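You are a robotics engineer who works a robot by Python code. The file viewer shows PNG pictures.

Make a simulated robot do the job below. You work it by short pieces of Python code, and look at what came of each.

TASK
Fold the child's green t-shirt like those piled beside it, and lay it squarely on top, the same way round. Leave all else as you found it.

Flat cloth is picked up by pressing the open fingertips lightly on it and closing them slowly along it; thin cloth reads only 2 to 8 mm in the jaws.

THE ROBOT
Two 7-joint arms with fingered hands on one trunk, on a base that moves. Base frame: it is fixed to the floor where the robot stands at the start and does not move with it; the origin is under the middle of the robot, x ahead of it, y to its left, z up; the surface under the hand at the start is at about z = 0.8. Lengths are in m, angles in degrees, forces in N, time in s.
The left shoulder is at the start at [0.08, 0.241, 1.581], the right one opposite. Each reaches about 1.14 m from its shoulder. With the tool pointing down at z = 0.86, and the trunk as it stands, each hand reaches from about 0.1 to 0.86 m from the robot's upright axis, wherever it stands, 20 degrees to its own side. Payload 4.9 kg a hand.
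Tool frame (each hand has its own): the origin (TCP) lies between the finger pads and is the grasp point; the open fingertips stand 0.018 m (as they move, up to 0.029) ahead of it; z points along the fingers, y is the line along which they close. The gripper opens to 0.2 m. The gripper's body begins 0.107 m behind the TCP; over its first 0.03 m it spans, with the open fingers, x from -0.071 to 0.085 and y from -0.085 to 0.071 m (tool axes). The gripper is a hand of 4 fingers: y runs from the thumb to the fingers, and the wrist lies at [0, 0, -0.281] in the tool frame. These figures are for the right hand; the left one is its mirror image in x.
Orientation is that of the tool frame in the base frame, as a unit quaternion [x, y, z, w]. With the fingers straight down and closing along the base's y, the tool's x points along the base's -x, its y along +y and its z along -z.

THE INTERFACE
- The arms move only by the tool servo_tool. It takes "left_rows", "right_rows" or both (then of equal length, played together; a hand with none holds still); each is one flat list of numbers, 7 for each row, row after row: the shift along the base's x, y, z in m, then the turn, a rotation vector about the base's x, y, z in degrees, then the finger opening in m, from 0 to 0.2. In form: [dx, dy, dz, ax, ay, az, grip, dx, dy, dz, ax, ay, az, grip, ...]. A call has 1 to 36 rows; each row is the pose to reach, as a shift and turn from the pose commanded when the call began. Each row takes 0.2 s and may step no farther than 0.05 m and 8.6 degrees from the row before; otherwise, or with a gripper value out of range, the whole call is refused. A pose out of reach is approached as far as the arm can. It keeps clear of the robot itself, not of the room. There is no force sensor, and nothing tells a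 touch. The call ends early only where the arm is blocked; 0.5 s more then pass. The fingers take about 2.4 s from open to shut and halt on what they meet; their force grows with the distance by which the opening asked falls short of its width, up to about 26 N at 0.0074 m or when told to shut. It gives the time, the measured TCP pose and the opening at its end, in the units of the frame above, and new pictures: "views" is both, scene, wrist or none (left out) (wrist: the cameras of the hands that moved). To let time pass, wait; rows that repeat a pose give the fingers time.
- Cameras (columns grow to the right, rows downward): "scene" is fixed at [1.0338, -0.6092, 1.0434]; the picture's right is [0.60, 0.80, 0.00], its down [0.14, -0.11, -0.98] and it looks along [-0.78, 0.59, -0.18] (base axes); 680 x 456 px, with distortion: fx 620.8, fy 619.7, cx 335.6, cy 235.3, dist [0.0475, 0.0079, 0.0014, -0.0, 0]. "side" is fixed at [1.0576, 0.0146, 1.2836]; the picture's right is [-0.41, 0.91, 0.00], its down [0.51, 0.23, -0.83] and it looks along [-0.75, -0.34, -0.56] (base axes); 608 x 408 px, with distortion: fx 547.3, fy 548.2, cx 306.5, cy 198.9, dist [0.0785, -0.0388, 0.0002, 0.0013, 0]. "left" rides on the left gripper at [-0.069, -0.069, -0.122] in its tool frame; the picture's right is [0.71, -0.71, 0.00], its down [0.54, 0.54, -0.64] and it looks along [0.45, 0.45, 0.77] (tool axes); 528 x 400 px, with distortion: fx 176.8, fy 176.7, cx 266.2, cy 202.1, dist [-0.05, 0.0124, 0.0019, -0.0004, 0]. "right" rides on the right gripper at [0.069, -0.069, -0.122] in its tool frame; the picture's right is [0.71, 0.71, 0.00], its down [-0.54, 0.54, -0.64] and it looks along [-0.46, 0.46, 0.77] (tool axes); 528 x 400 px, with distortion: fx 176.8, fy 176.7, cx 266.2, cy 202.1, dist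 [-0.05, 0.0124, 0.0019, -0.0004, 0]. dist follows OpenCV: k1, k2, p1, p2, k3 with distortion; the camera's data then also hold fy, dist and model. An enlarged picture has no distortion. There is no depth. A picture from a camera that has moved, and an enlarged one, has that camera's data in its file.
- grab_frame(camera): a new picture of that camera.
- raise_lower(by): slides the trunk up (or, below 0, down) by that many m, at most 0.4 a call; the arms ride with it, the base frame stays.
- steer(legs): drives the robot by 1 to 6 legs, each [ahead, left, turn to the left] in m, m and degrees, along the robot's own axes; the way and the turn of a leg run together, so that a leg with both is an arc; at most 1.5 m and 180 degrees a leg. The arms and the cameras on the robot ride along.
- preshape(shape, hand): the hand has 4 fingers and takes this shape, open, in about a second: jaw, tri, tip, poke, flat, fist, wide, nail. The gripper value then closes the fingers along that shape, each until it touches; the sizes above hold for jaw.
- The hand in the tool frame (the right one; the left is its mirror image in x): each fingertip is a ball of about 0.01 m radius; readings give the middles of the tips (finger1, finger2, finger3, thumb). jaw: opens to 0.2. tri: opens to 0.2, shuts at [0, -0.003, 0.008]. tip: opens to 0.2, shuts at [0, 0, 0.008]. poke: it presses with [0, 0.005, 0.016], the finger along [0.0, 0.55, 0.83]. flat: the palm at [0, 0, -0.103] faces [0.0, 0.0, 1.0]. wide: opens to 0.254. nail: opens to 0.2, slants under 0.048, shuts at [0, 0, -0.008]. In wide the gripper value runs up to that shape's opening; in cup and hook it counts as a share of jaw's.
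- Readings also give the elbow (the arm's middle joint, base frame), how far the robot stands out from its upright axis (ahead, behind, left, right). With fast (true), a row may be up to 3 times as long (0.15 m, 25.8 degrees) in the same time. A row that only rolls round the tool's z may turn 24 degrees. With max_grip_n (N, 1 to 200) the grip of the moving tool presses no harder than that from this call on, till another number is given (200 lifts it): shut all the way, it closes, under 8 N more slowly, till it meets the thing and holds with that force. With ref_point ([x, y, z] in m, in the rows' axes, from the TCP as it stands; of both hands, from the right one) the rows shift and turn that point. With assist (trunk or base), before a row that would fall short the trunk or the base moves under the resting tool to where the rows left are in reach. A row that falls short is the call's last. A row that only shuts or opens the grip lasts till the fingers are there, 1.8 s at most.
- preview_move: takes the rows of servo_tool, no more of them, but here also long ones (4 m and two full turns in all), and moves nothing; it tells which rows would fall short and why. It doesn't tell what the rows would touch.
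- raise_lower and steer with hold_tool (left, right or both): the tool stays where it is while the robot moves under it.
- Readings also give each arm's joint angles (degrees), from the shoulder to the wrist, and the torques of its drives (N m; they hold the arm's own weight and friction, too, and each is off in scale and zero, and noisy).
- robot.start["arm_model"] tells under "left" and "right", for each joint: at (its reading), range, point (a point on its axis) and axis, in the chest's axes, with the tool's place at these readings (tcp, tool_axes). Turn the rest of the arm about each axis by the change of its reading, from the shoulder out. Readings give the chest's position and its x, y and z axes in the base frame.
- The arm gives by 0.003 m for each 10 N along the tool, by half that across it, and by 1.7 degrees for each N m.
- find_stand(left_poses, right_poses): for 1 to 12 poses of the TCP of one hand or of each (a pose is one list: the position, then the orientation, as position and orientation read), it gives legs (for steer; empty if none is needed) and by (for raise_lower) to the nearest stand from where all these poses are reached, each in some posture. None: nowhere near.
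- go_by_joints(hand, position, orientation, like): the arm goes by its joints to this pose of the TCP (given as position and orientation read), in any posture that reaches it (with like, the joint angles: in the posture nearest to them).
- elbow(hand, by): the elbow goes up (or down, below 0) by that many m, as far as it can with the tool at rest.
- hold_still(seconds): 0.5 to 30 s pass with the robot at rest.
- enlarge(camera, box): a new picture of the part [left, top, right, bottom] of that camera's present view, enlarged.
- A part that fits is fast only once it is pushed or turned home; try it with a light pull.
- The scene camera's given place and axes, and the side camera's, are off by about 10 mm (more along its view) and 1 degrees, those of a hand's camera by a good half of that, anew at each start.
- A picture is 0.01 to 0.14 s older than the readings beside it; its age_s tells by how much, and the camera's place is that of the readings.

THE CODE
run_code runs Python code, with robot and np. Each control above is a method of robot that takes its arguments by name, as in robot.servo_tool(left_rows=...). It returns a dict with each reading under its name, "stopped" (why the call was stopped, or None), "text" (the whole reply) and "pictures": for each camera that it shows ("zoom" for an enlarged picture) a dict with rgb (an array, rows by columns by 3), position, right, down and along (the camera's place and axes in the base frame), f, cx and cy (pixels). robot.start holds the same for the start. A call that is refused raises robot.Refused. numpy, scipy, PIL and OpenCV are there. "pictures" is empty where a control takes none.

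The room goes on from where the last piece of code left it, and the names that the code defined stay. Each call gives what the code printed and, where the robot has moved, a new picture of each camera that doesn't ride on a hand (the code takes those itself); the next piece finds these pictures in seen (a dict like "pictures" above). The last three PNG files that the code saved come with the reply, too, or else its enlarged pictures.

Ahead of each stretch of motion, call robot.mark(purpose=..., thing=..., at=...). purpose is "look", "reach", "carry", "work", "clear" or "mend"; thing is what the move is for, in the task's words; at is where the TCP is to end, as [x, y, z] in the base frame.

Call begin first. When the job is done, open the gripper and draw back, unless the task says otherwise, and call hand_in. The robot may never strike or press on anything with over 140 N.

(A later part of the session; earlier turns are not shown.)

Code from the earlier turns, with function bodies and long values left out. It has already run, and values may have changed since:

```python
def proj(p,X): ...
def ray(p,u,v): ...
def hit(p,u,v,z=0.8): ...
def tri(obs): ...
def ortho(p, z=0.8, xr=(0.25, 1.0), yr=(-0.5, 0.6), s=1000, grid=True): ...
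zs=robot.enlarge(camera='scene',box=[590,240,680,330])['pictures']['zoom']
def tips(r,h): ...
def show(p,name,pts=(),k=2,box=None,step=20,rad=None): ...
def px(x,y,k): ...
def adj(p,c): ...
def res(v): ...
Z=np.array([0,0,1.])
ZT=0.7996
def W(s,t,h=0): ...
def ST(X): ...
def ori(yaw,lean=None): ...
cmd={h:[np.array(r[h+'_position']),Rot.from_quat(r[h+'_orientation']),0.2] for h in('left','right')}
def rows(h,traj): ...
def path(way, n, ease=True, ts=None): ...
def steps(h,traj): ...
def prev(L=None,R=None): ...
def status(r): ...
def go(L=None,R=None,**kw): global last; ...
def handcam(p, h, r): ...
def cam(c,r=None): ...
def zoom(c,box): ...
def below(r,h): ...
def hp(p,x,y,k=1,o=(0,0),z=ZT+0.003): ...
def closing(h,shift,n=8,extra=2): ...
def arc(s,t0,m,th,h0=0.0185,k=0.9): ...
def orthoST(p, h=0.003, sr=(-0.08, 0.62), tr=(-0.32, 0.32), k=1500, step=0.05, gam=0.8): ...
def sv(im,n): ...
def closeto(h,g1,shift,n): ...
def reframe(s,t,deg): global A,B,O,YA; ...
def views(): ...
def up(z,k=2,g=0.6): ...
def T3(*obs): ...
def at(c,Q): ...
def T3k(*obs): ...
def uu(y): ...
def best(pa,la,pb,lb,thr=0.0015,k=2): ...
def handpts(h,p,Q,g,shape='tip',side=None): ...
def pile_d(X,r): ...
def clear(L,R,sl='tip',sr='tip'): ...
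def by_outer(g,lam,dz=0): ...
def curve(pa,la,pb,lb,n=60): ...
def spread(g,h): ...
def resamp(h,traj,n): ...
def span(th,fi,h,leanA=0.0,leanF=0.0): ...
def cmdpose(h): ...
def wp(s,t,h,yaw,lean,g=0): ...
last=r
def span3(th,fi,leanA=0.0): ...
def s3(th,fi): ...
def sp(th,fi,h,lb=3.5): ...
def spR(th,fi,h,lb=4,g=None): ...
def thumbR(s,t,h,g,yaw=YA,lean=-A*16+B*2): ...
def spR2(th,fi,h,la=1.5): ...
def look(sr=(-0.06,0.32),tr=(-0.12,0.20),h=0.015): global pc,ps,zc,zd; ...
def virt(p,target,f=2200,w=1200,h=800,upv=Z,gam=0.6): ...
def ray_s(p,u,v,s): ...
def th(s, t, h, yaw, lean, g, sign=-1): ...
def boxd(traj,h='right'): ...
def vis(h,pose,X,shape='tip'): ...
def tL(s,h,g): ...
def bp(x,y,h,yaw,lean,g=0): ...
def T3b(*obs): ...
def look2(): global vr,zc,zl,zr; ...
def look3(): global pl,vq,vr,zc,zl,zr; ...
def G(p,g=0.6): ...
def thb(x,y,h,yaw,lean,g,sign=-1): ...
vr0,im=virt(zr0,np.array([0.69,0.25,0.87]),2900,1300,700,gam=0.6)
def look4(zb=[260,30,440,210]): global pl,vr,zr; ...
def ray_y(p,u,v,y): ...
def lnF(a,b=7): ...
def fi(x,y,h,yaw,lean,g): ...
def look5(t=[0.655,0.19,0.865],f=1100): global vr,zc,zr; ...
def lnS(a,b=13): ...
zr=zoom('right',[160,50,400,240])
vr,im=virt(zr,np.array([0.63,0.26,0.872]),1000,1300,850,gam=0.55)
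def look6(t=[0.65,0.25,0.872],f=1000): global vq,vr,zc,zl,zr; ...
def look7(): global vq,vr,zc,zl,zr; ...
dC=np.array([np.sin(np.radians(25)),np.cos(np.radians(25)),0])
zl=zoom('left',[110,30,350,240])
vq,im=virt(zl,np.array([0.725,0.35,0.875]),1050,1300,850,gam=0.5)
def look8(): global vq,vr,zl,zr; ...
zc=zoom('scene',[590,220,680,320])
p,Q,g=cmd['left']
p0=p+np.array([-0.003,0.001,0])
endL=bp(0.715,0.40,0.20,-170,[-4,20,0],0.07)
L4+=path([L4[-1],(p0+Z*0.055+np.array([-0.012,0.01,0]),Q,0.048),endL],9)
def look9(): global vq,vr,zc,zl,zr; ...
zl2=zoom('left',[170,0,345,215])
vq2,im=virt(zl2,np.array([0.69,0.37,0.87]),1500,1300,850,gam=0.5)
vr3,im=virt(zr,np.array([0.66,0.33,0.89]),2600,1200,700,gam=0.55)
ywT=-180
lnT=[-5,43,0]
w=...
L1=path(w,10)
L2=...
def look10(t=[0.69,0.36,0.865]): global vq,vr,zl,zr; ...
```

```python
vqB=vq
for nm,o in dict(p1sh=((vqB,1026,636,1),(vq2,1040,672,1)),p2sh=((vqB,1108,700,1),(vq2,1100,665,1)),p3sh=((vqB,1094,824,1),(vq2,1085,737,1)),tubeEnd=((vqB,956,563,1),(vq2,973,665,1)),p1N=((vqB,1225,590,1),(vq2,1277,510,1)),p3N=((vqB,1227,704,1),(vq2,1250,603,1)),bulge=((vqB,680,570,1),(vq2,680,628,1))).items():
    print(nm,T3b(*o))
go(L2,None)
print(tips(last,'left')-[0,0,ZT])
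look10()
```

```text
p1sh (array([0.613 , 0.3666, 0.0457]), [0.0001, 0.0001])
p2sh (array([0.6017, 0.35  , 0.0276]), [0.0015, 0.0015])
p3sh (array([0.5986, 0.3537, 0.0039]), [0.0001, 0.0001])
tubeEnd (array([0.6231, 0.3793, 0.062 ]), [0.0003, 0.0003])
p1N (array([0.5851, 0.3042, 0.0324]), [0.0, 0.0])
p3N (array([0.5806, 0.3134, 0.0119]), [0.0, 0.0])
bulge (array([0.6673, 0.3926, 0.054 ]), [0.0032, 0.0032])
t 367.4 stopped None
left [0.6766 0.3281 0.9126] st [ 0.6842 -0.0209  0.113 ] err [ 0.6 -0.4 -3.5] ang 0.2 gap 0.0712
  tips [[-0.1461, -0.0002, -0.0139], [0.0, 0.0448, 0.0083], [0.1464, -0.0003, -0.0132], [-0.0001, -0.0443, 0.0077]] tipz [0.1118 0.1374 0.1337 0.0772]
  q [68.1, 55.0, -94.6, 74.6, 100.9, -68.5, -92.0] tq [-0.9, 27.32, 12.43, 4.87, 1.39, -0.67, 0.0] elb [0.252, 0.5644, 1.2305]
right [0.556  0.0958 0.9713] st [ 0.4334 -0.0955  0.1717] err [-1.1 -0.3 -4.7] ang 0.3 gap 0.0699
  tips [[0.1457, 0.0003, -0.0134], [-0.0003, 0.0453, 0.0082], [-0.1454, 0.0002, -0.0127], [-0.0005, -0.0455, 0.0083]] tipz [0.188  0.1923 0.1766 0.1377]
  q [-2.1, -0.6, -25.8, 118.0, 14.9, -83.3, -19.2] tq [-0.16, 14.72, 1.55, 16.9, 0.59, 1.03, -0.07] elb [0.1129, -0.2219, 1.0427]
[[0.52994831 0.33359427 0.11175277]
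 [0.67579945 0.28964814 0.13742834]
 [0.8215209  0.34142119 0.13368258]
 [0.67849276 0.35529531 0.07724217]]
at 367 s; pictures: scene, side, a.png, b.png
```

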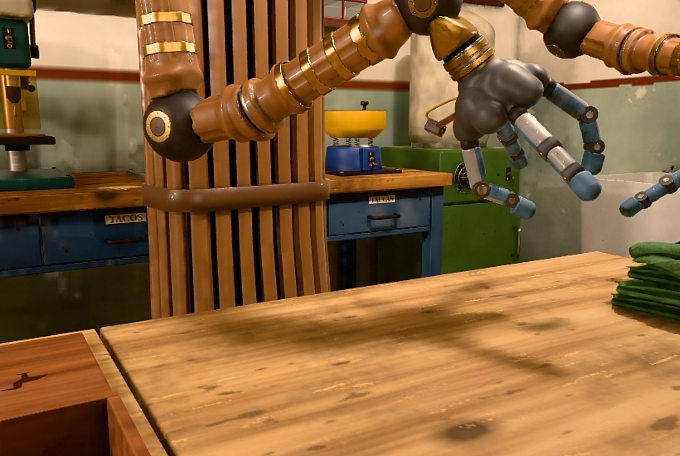

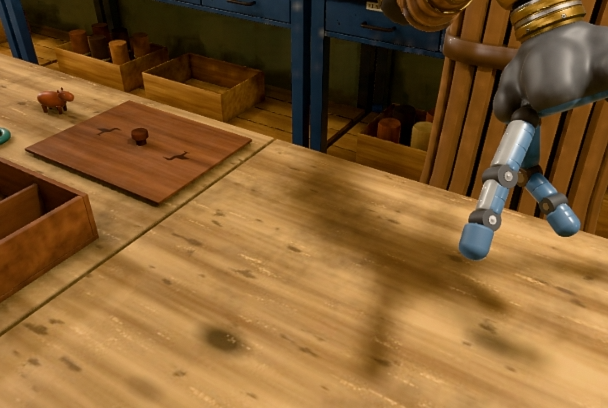

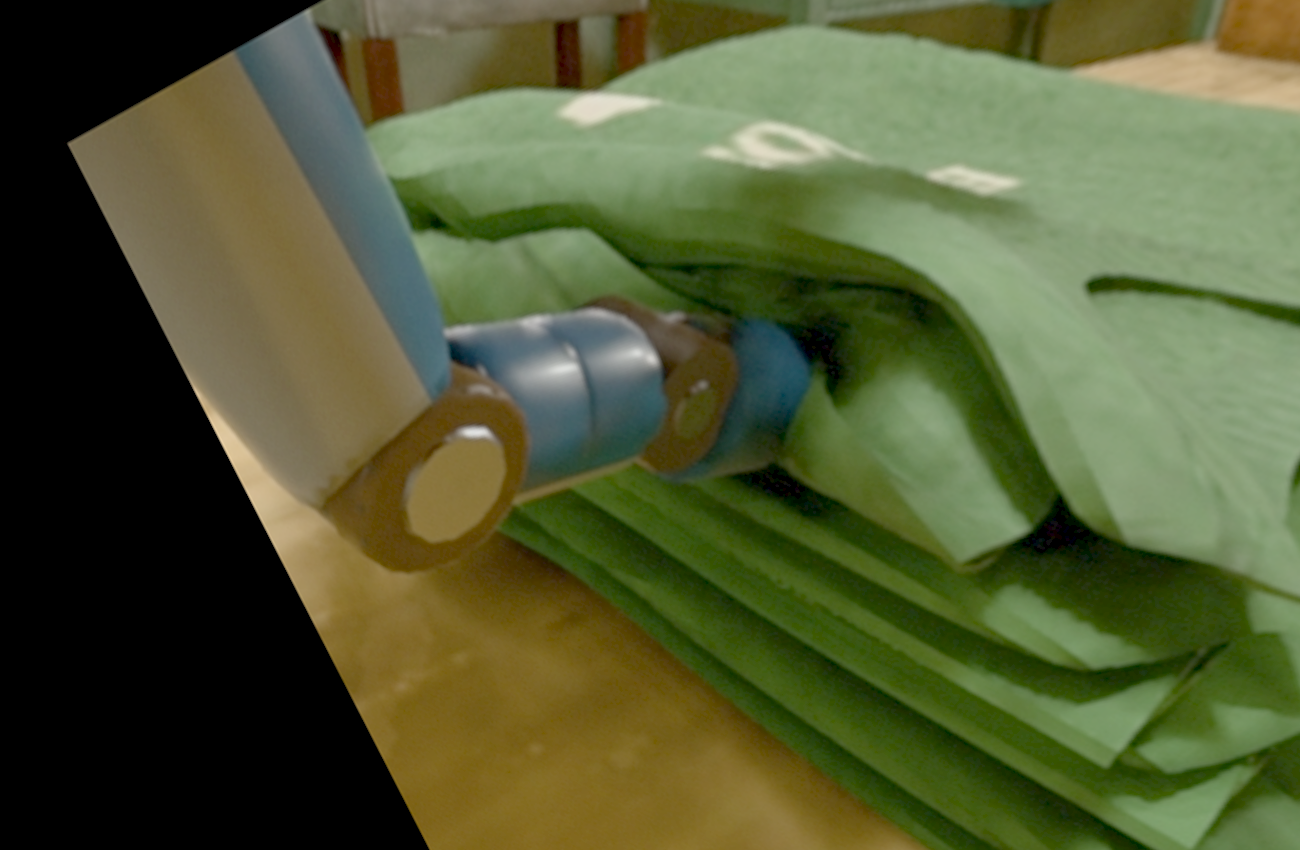

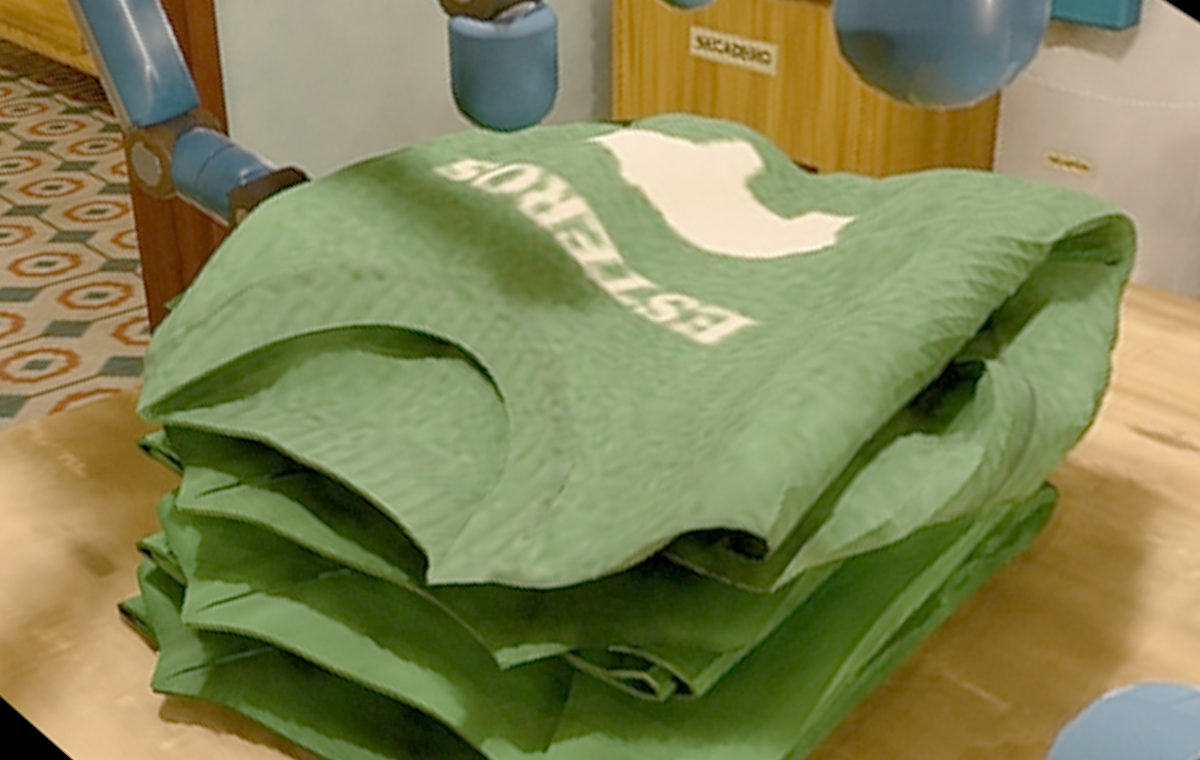

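```python
endL=bp(0.715,0.385,0.205,-175,[-3,18,0],0.07)
L1=path([cmd['left'],thb(0.678,0.385,0.083,ywT,lnT,0.07),thb(0.682,0.41,0.105,ywT,[-5,40,0],0.07),endL],11)
print(steps('left',L1)); o=clear(L1,None)
robot.mark(purpose='clear',thing="green t-shirt",at=[float(x) for x in endL[0]])
go(L1[:4],None)
zlS=zoom('left',[150,40,400,260]); vqS,im=virt(zlS,np.array([0.69,0.35,0.865]),950,1300,850,gam=0.5); imS=im
go(L1[4:],None)
look9(); sv(imS,'a')
```

```text
(np.float64(0.0184), np.float64(3.8))
hands [172, 184, 196, 202, 201, 200, 201, 203, 205, 207, 209]
pile [13, 24, 42, 61, 74, 88, 101, 113, 120, 120, 120]
lowL [66, 68, 77, 93, 108, 123, 137, 150, 161, 170, 177]
lowR [129, 129, 129, 129, 129, 129, 129, 129, 129, 129, 129]
t 368.6 stopped None
left [0.68   0.3807 0.936 ] st [ 0.7365 -0.0275  0.1364] err [-0.5 -0.3 -5.4] ang 0.2 gap 0.0712
  tips [[-0.1461, -0.0002, -0.0139], [0.0, 0.0448, 0.0083], [0.1464, -0.0003, -0.0132], [-0.0001, -0.0443, 0.0077]] tipz [0.1357 0.1586 0.1576 0.1023]
  q [69.3, 59.0, -94.1, 74.0, 101.5, -71.0, -92.4] tq [-0.84, 29.58, 12.92, 4.57, 1.3, -0.67, 0.04] elb [0.2545, 0.5821, 1.2584]
right [0.556  0.0956 0.9712] st [ 0.4332 -0.0954  0.1716] err [-1.1 -0.5 -4.8] ang 0.3 gap 0.0699
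  tips [[0.1457, 0.0003, -0.0134], [-0.0003, 0.0453, 0.0082], [-0.1454, 0.0002, -0.0127], [-0.0005, -0.0455, 0.0083]] tipz [0.1879 0.1922 0.1765 0.1376]
  q [-2.1, -0.6, -25.8, 118.1, 15.0, -83.3, -19.2] tq [-0.3, 15.31, 1.2, 16.58, 0.63, 0.91, 0.02] elb [0.1129, -0.2219, 1.0427]
t 370.4 stopped None
left [0.7151 0.3856 1.0088] st [0.748  0.0061 0.2092] err [ 0.5 -1.9 -3.4] ang 0.1 gap 0.0712
  tips [[-0.1461, -0.0002, -0.0139], [0.0, 0.0448, 0.0083], [0.1464, -0.0003, -0.0132], [-0.0001, -0.0443, 0.0077]] tipz [0.2188 0.2153 0.2252 0.1881]
  q [63.0, 72.5, -97.2, 84.8, 88.7, -71.8, -64.6] tq [-0.74, 30.91, 14.57, 1.89, 0.54, -0.45, 0.02] elb [0.3104, 0.5993, 1.35]
right [0.5561 0.0957 0.9712] st [ 0.4333 -0.0954  0.1716] err [-1.  -0.4 -4.8] ang 0.3 gap 0.0699
  tips [[0.1457, 0.0003, -0.0134], [-0.0003, 0.0453, 0.0082], [-0.1454, 0.0002, -0.0127], [-0.0005, -0.0455, 0.0083]] tipz [0.1879 0.1922 0.1765 0.1376]
  q [-2.1, -0.7, -25.8, 118.0, 14.9, -83.2, -19.2] tq [-0.07, 14.62, 1.36, 16.88, 0.54, 0.92, -0.01] elb [0.1111, -0.2242, 1.0456]
at 370 s; pictures: scene, side, b.png, c.png, a.png
```

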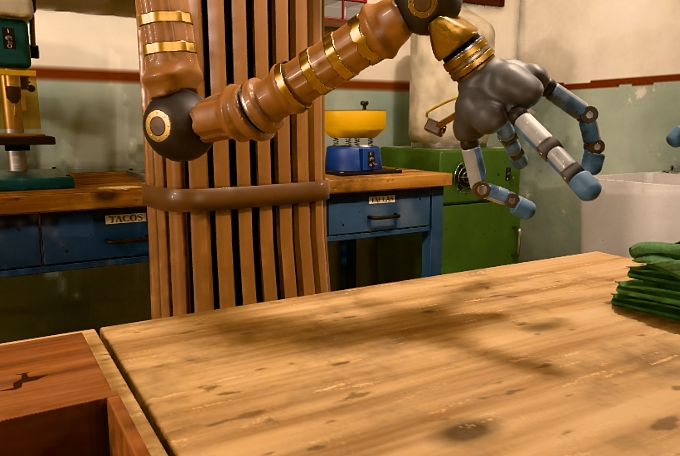

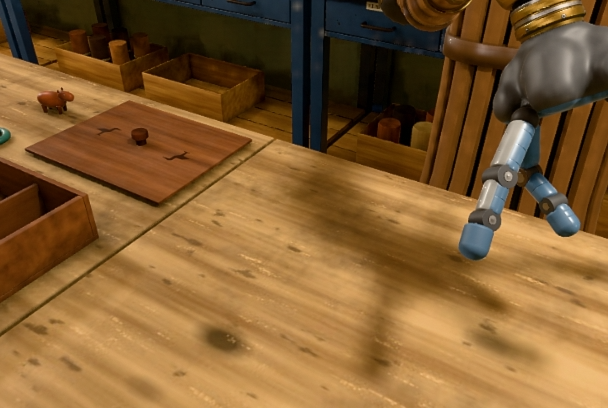

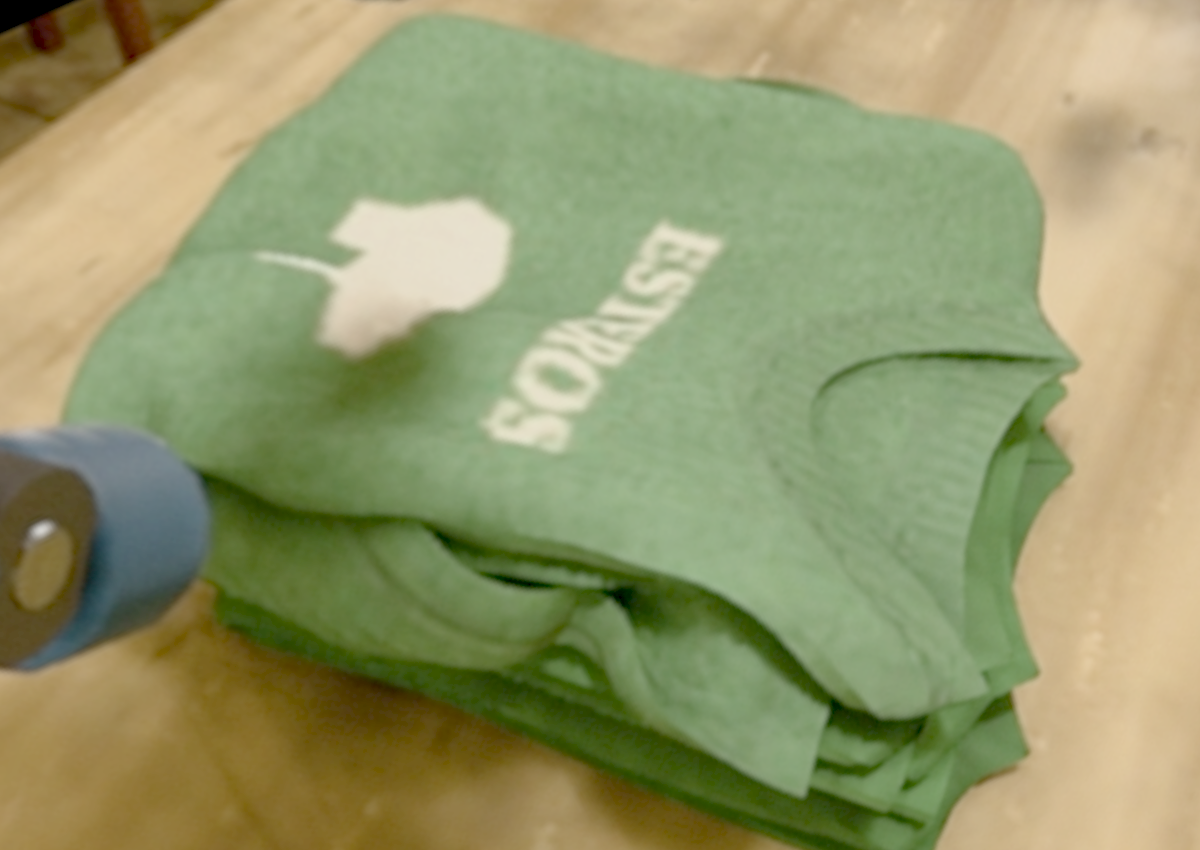

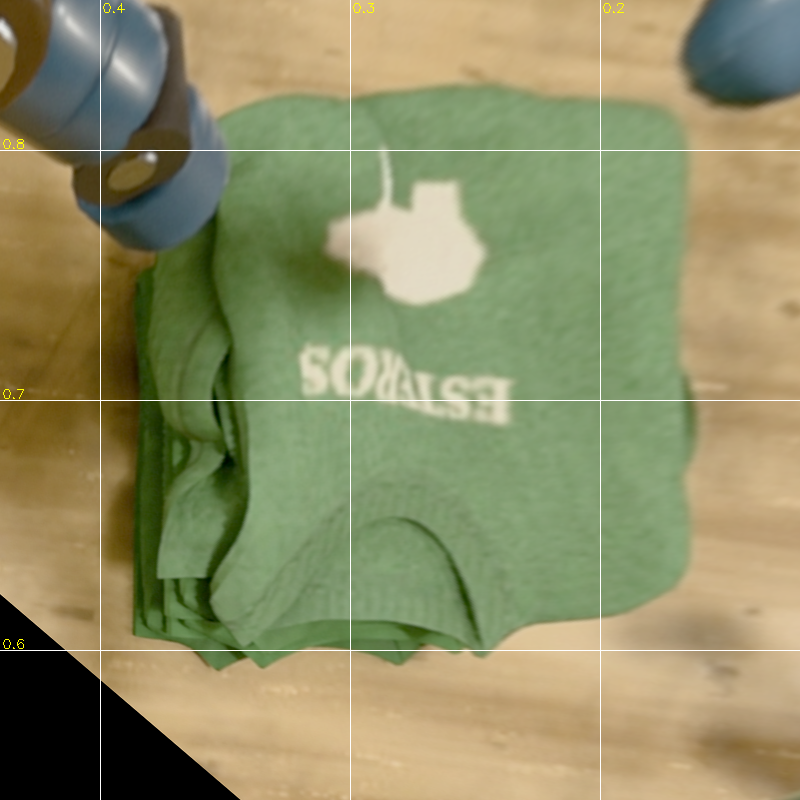

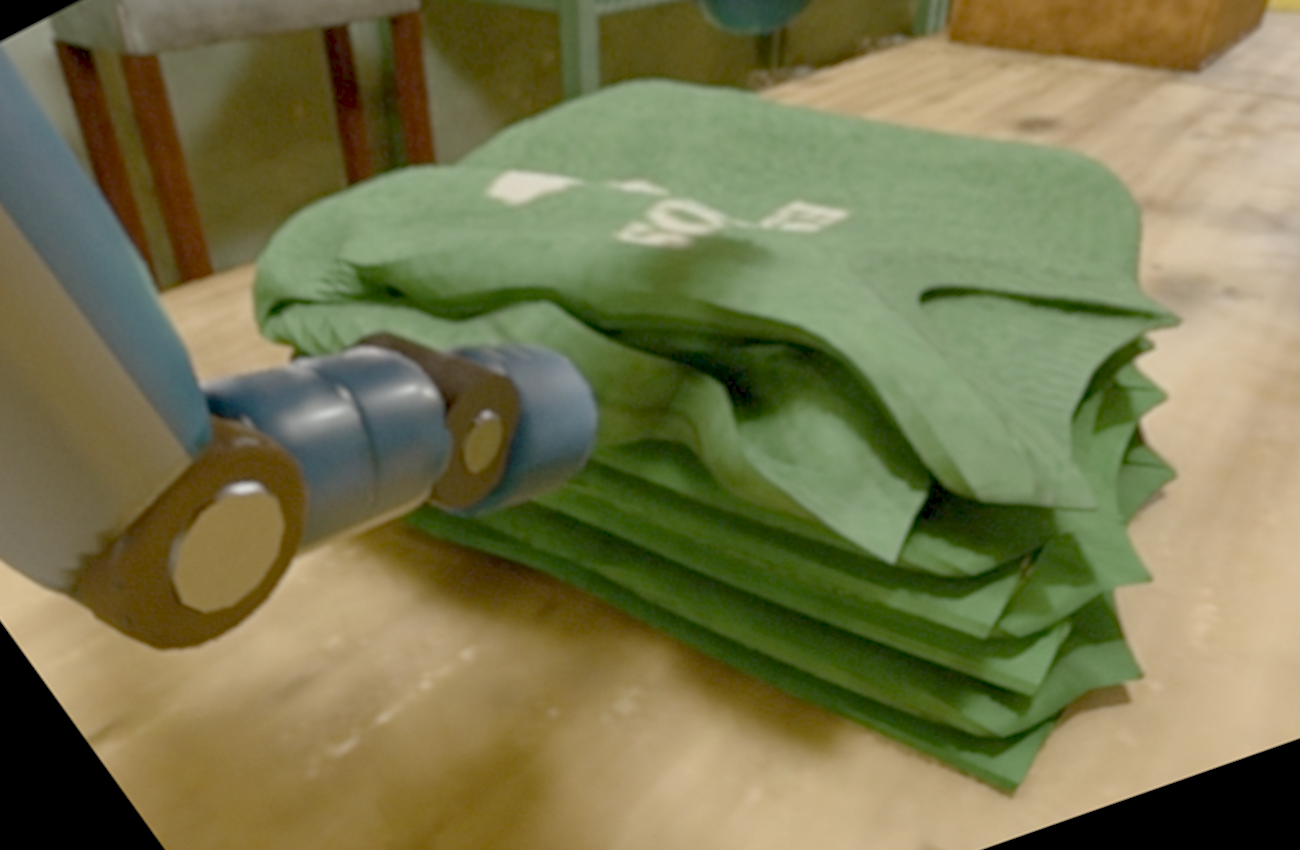

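```python
for nm,o in dict(neckR=((vr,428,584,1),(vq,1081,366,1)),neckL=((vr,138,413,1),(vq,986,696,1)),p1NR=((vr,503,668,1),(vq,1066,392,1)),p1NL=((vqS,1095,507,1),(vq,986,696,1)),p2NL=((vr,183,624,1),(vq,1039,675,1)),p3NL=((vr,153,690,1),(vq,1029,752,1)),
   S=((vqS,618,238,1),(vq,484,425,1)),tube=((vqS,893,562,1),(vq,806,797,1)),p1sh=((vqS,988,637,1),(vq,888,812,1)),p2sh=((vqS,1034,694,1),(vq,922,825,1))).items():
    print(nm,T3b(*o))
print('fold ends earlier',ray_y(vr0,1132,412,0.195),ray_y(vr0,1135,490,0.18),ray_y(vr0,1100,572,0.19),'pkg',ray_y(vr0,1175,300,0.185))
vrr,im=virt(zr,np.array([0.68,0.26,0.87]),1550,1200,760,gam=0.55); sv(im,'a')
zc=zoom('scene',[590,240,680,330]); sv(np.hstack([up(zs,1,0.6),up(zc,1,0.6)]),'b')
```

```text
neckR (array([0.5951, 0.2324, 0.0662]), [0.0004, 0.0004])
neckL (array([0.6008, 0.3355, 0.0674]), [0.0009, 0.0009])
p1NR (array([0.598 , 0.2209, 0.0478]), [0.0045, 0.0045])
p1NL (array([0.5993, 0.3369, 0.0694]), [0.001, 0.001])
p2NL (array([0.5851, 0.3029, 0.0311]), [0.0003, 0.0003])
p3NL (array([0.5808, 0.3122, 0.011 ]), [0.0003, 0.0003])
S (array([0.7125, 0.3304, 0.0988]), [0.0016, 0.0016])
tube (array([0.6275, 0.3704, 0.0675]), [0.001, 0.001])
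p1sh (array([0.6104, 0.3574, 0.0468]), [0.0013, 0.0013])
p2sh (array([0.6006, 0.3485, 0.0283]), [0.0021, 0.0021])
fold ends earlier [0.8048 0.195  0.0558] [0.7984 0.18   0.0376] [0.7938 0.19   0.0149] pkg [0.8115 0.185  0.0858]
at 370 s; pictures: a.png, b.png
```

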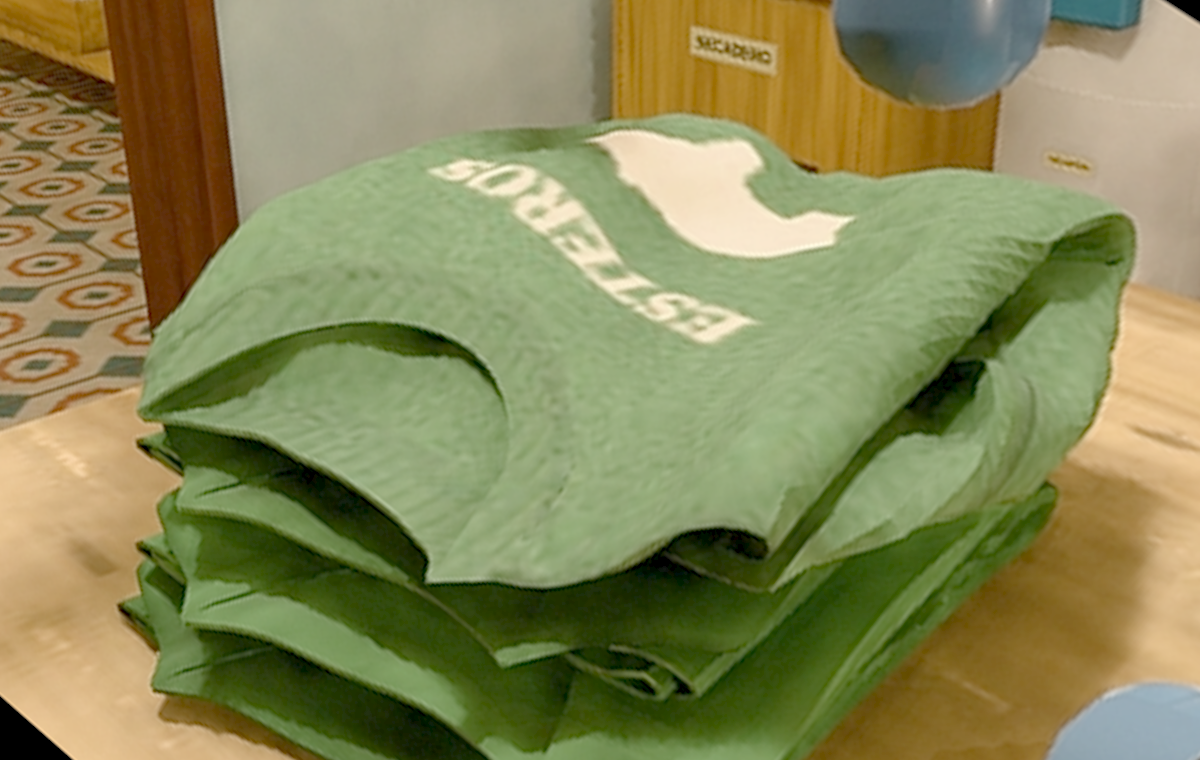

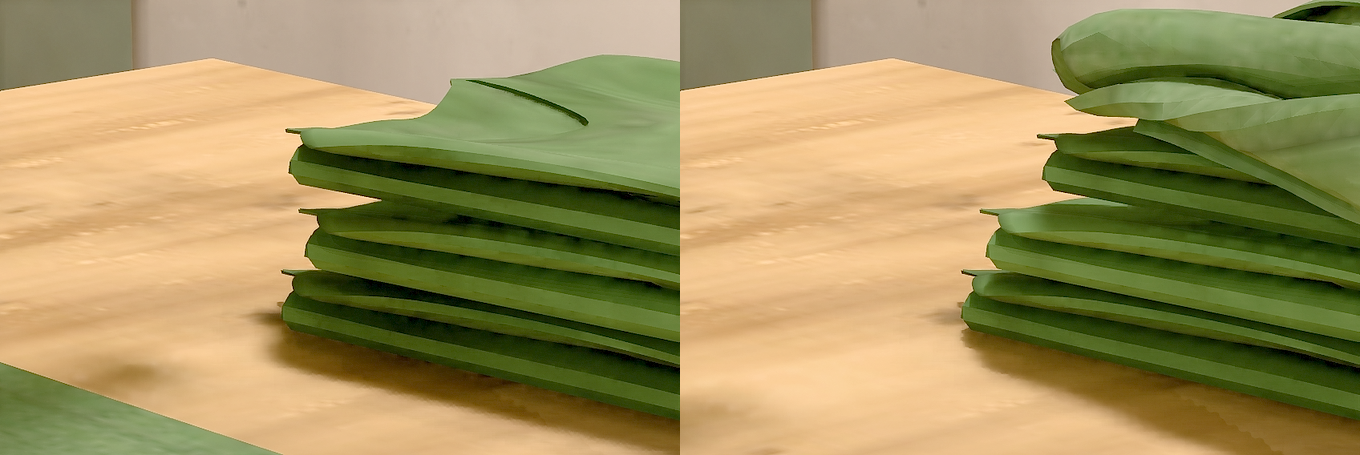

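```python
ywX=-90; lnX=[15,0,0]
w=[cmd['left'],fi(0.80,0.29,0.16,-120,[6,6,0],0.15),fi(0.843,0.267,0.105,ywX,lnX,0.19),fi(0.841,0.266,0.059,ywX,lnX,0.19)]
L1=path(w,17)
L2=path([L1[-1],fi(0.8085,0.266,0.0585,ywX,lnX,0.19)],7)
print(steps('left',L1+L2)); o=clear(L1+L2,None); prev(L1+L2,None)
print([ (r[0]+r[1].apply([0,-0.01-r[2]/2,0.008])-[0,0,ZT]).round(3).tolist() for r in L1[-9:]+L2[-1:]])
```

```text
(np.float64(0.0238), np.float64(7.2))
hands [202, 194, 185, 170, 151, 131, 112, 96, 85, 81, 83, 94, 110, 119, 118, 110, 104, 102, 98, 93, 88, 83, 80, 77]
pile [120, 120, 120, 120, 120, 120, 114, 106, 96, 86, 79, 74, 70, 64, 57, 44, 37, 34, 29, 23, 18, 12, 8, 4]
lowL [175, 172, 169, 166, 163, 160, 158, 156, 153, 143, 133, 123, 113, 102, 90, 69, 45, 45, 45, 45, 45, 45, 45, 44]
lowR [129, 129, 129, 129, 129, 129, 129, 129, 129, 129, 129, 129, 129, 129, 129, 129, 129, 129, 129, 129, 129, 129, 129, 129]
every row is in reach
left fingertips at the last pose, as now bent (base frame): [[0.712, 0.12, 0.903], [0.75, 0.266, 0.87], [0.712, 0.412, 0.901], [0.664, 0.266, 0.893]]
[[0.658, 0.386, 0.168], [0.651, 0.37, 0.166], [0.646, 0.349, 0.167], [0.643, 0.323, 0.168], [0.641, 0.298, 0.167], [0.64, 0.279, 0.164], [0.64, 0.267, 0.159], [0.639, 0.266, 0.137], [0.638, 0.266, 0.113], [0.606, 0.266, 0.113]]
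at 370 s; pictures: scene, side
```

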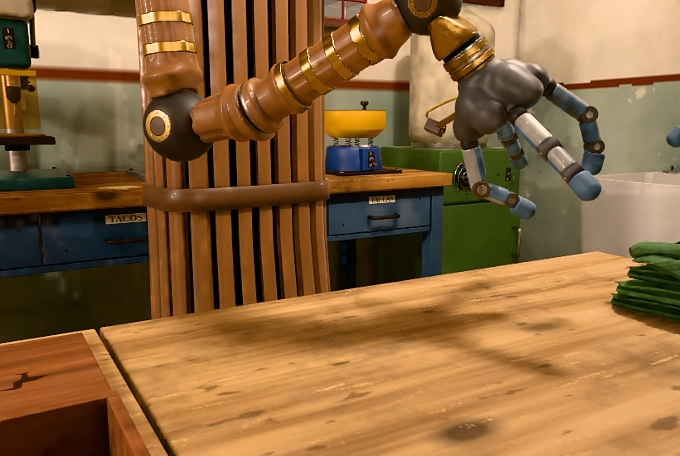

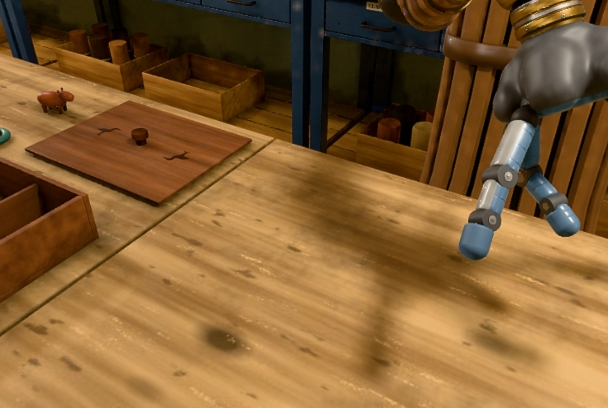

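```python
robot.mark(purpose='mend',thing="green t-shirt and the pile's top shirt (square them on the pile)",at=[float(x) for x in L2[-1][0]])
go(L1+L2,None)
print(tips(last,'left')-[0,0,ZT])
zr=zoom('right',[225,80,385,230]); vr,im1=virt(zr,np.array([0.68,0.26,0.87]),1550,1200,760,gam=0.55); sv(im1,'a')
zc=zoom('scene',[590,240,680,330]); sv(np.hstack([up(zs,1,0.6),up(zc,1,0.6)]),'b')
sv(up(cam('left'),2,0.6),'c')
```

```text
t 375.5 stopped None
left [0.709  0.2668 0.8913] st [0.6302 0.0225 0.0917] err [-0.1  0.8 -1.7] ang 0.5 gap 0.1907
  tips [[-0.1461, -0.0002, -0.0139], [0.0001, 0.1053, 0.0081], [0.1464, -0.0003, -0.0132], [0.0003, -0.1054, 0.0076]] tipz [0.1049 0.0573 0.1049 0.111 ]
  q [35.9, 68.5, -103.3, 65.5, 83.1, -82.0, 32.7] tq [-2.08, 32.8, 11.7, 0.5, 0.66, -1.48, 0.03] elb [0.4383, 0.4516, 1.3187]
right [0.5561 0.0958 0.9712] st [ 0.4334 -0.0954  0.1716] err [-1.  -0.3 -4.8] ang 0.3 gap 0.0699
  tips [[0.1457, 0.0003, -0.0134], [-0.0003, 0.0453, 0.0082], [-0.1454, 0.0002, -0.0127], [-0.0005, -0.0455, 0.0083]] tipz [0.1879 0.1922 0.1765 0.1376]
  q [-2.2, -0.7, -25.9, 118.1, 14.8, -83.4, -19.1] tq [-0.52, 15.44, 2.14, 16.57, 0.51, 0.95, -0.03] elb [0.114, -0.2211, 1.0405]
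[[0.711648   0.12065618 0.10486933]
 [0.80884451 0.26652196 0.05728042]
 [0.71271042 0.4131551  0.10487978]
 [0.60509741 0.26753093 0.11095426]]
at 376 s; pictures: scene, side, a.png, b.png, c.png
```

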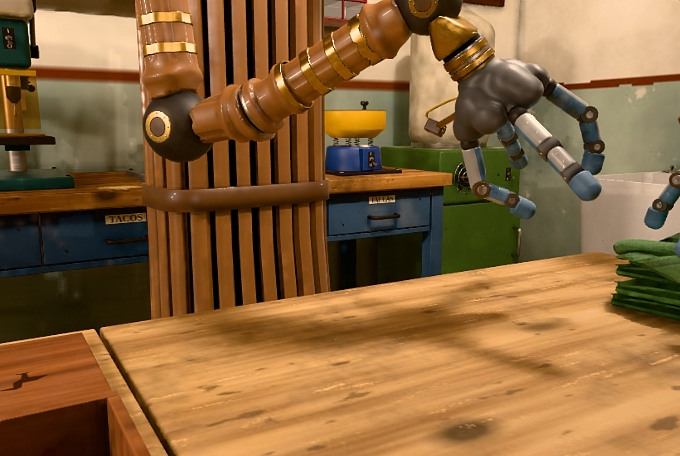

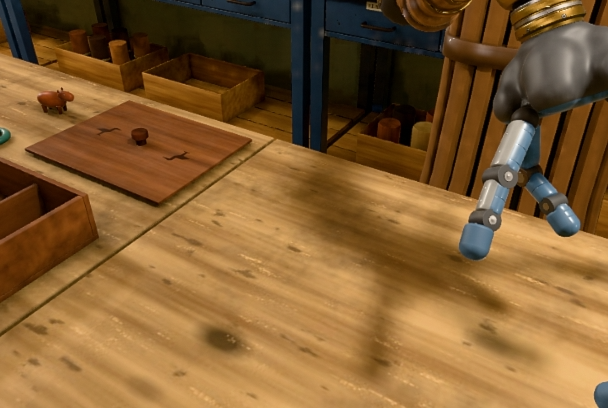

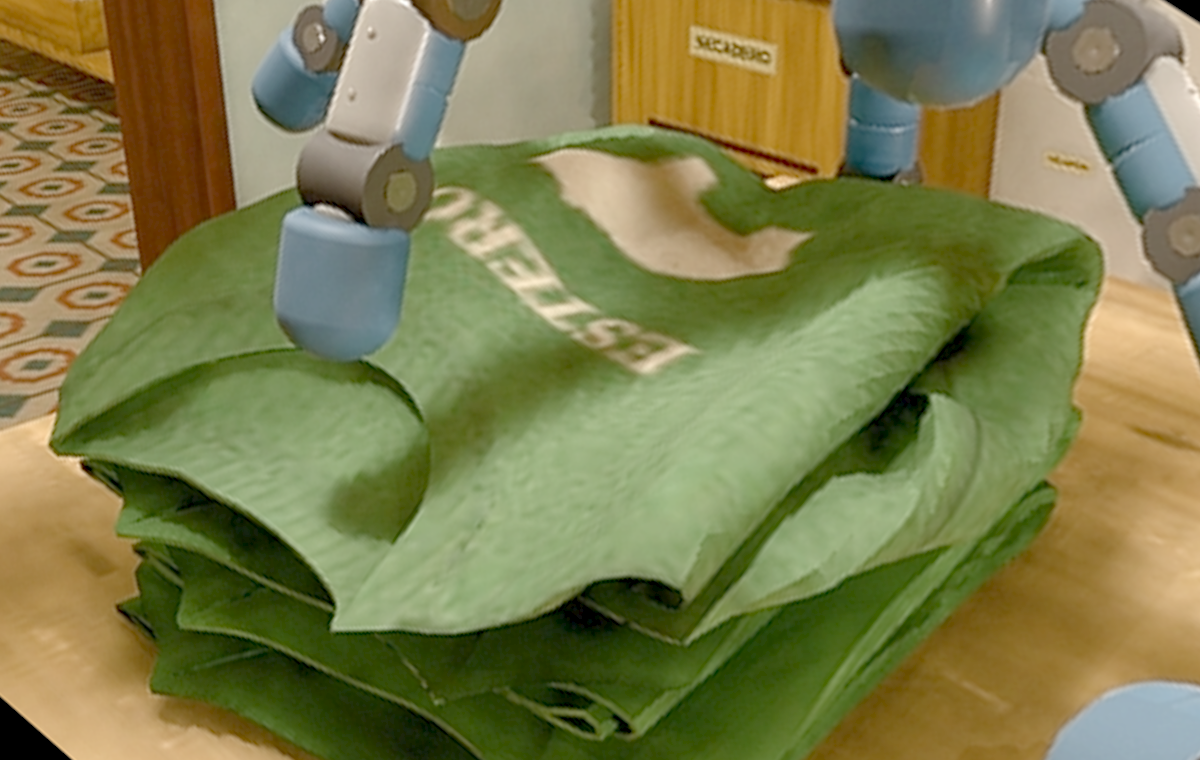

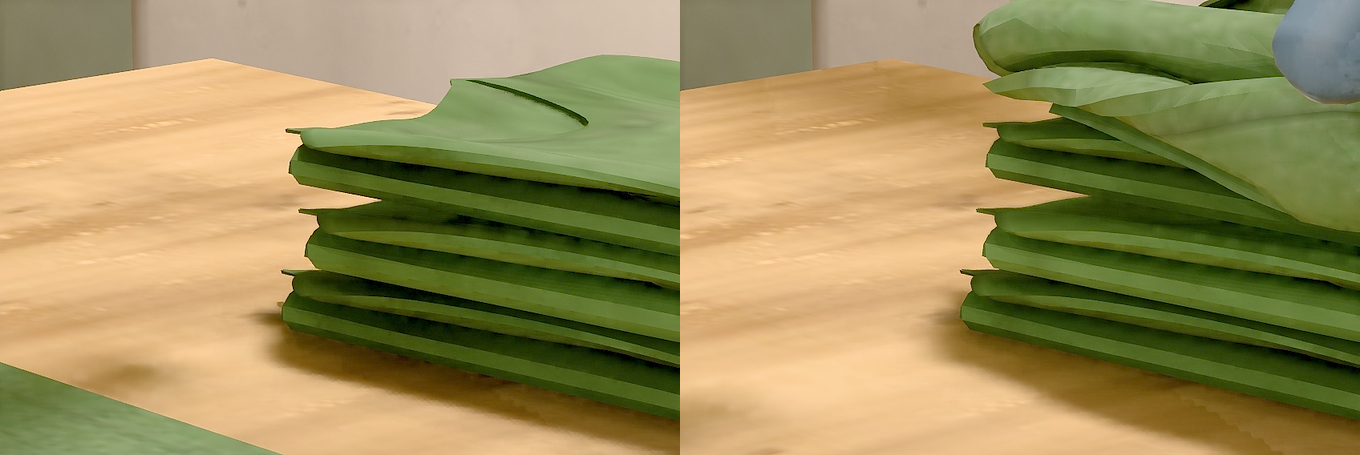

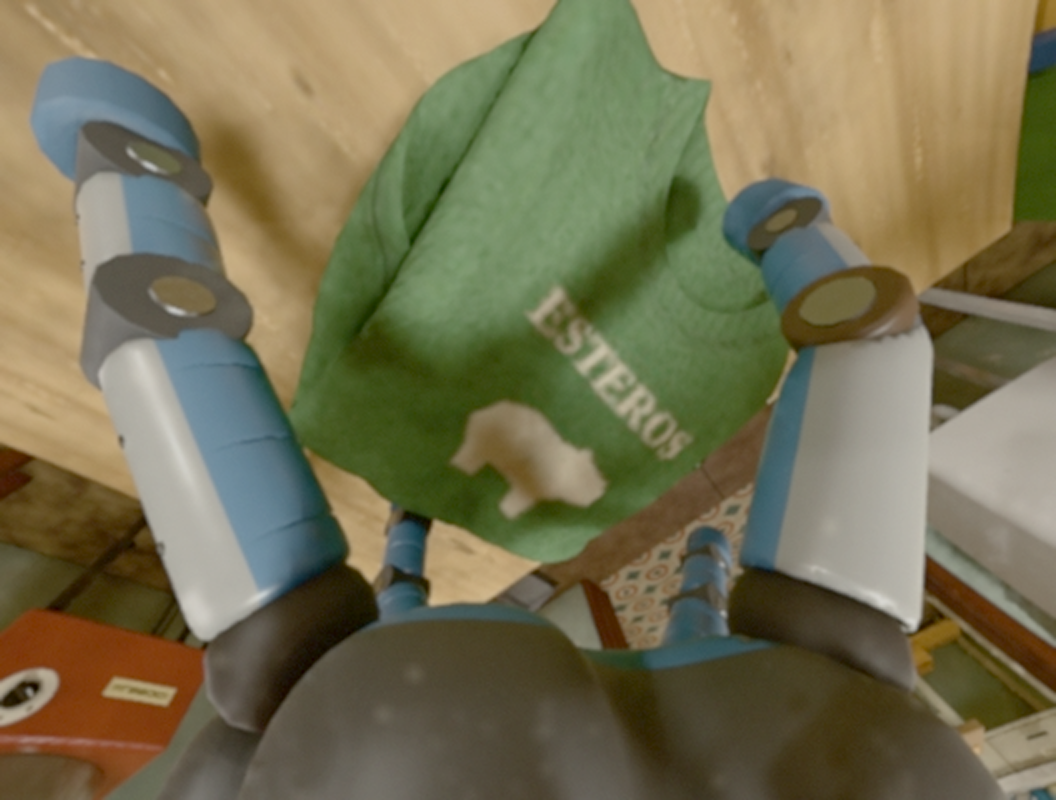

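```python
endL=bp(0.70,0.29,0.25,-95,[2,3,0],0.14)
L1=path([cmd['left'],fi(0.824,0.266,0.066,ywX,lnX,0.19),fi(0.828,0.267,0.11,ywX,[13,0,0],0.19),endL],12)
print(steps('left',L1)); o=clear(L1,None)
robot.mark(purpose='clear',thing="green t-shirt",at=[float(x) for x in endL[0]])
go(L1,None)
zr=zoom('right',[225,80,385,230]); vr,im1=virt(zr,np.array([0.68,0.26,0.87]),1550,1200,760,gam=0.55); sv(im1,'a')
zl=zoom('left',[180,20,400,200]); sv(ortho(G(zl),0.875,(0.53,0.85),(0.11,0.43),2800),'b'); print(zl['position'])
vq,im=virt(zl,np.array([0.69,0.25,0.87]),1200,1200,900,upv=np.array([1.,0,0]),gam=0.55); sv(im,'c')
```

```text
(np.float64(0.0188), np.float64(1.9))
hands [86, 91, 95, 100, 104, 107, 107, 100, 95, 92, 89, 88]
pile [15, 22, 32, 47, 64, 82, 101, 119, 120, 120, 120, 120]
lowL [48, 55, 71, 91, 111, 133, 154, 175, 194, 210, 224, 234]
lowR [129, 129, 129, 129, 129, 129, 129, 129, 129, 129, 129, 129]
t 378.6 stopped None
left [0.701  0.2893 1.0539] st [0.6507 0.0104 0.2543] err [ 0.7 -1.1 -3.7] ang 0.2 gap 0.1373
  tips [[-0.1444, 0.0, -0.0122], [0.0001, 0.0753, 0.0079], [0.1423, -0.0002, -0.0092], [0.0006, -0.0802, 0.007]] tipz [0.2742 0.2443 0.2559 0.2495]
  q [51.5, 79.1, -98.6, 94.1, 81.8, -81.5, 38.7] tq [-1.69, 30.62, 15.42, 0.57, 0.37, -0.76, 0.02] elb [0.3876, 0.5575, 1.4026]
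right [0.5559 0.0958 0.9713] st [ 0.4333 -0.0956  0.1717] err [-1.2 -0.3 -4.7] ang 0.3 gap 0.0699
  tips [[0.1457, 0.0003, -0.0134], [-0.0003, 0.0453, 0.0082], [-0.1454, 0.0002, -0.0127], [-0.0005, -0.0455, 0.0083]] tipz [0.188  0.1923 0.1766 0.1377]
  q [-2.2, -0.6, -25.9, 118.1, 14.9, -83.4, -19.1] tq [-0.69, 15.1, 1.27, 16.52, 0.5, 1.03, -0.02] elb [0.1127, -0.2216, 1.043]
[0.63069267 0.22765083 1.17937928]
at 379 s; pictures: scene, side, a.png, b.png, c.png
```

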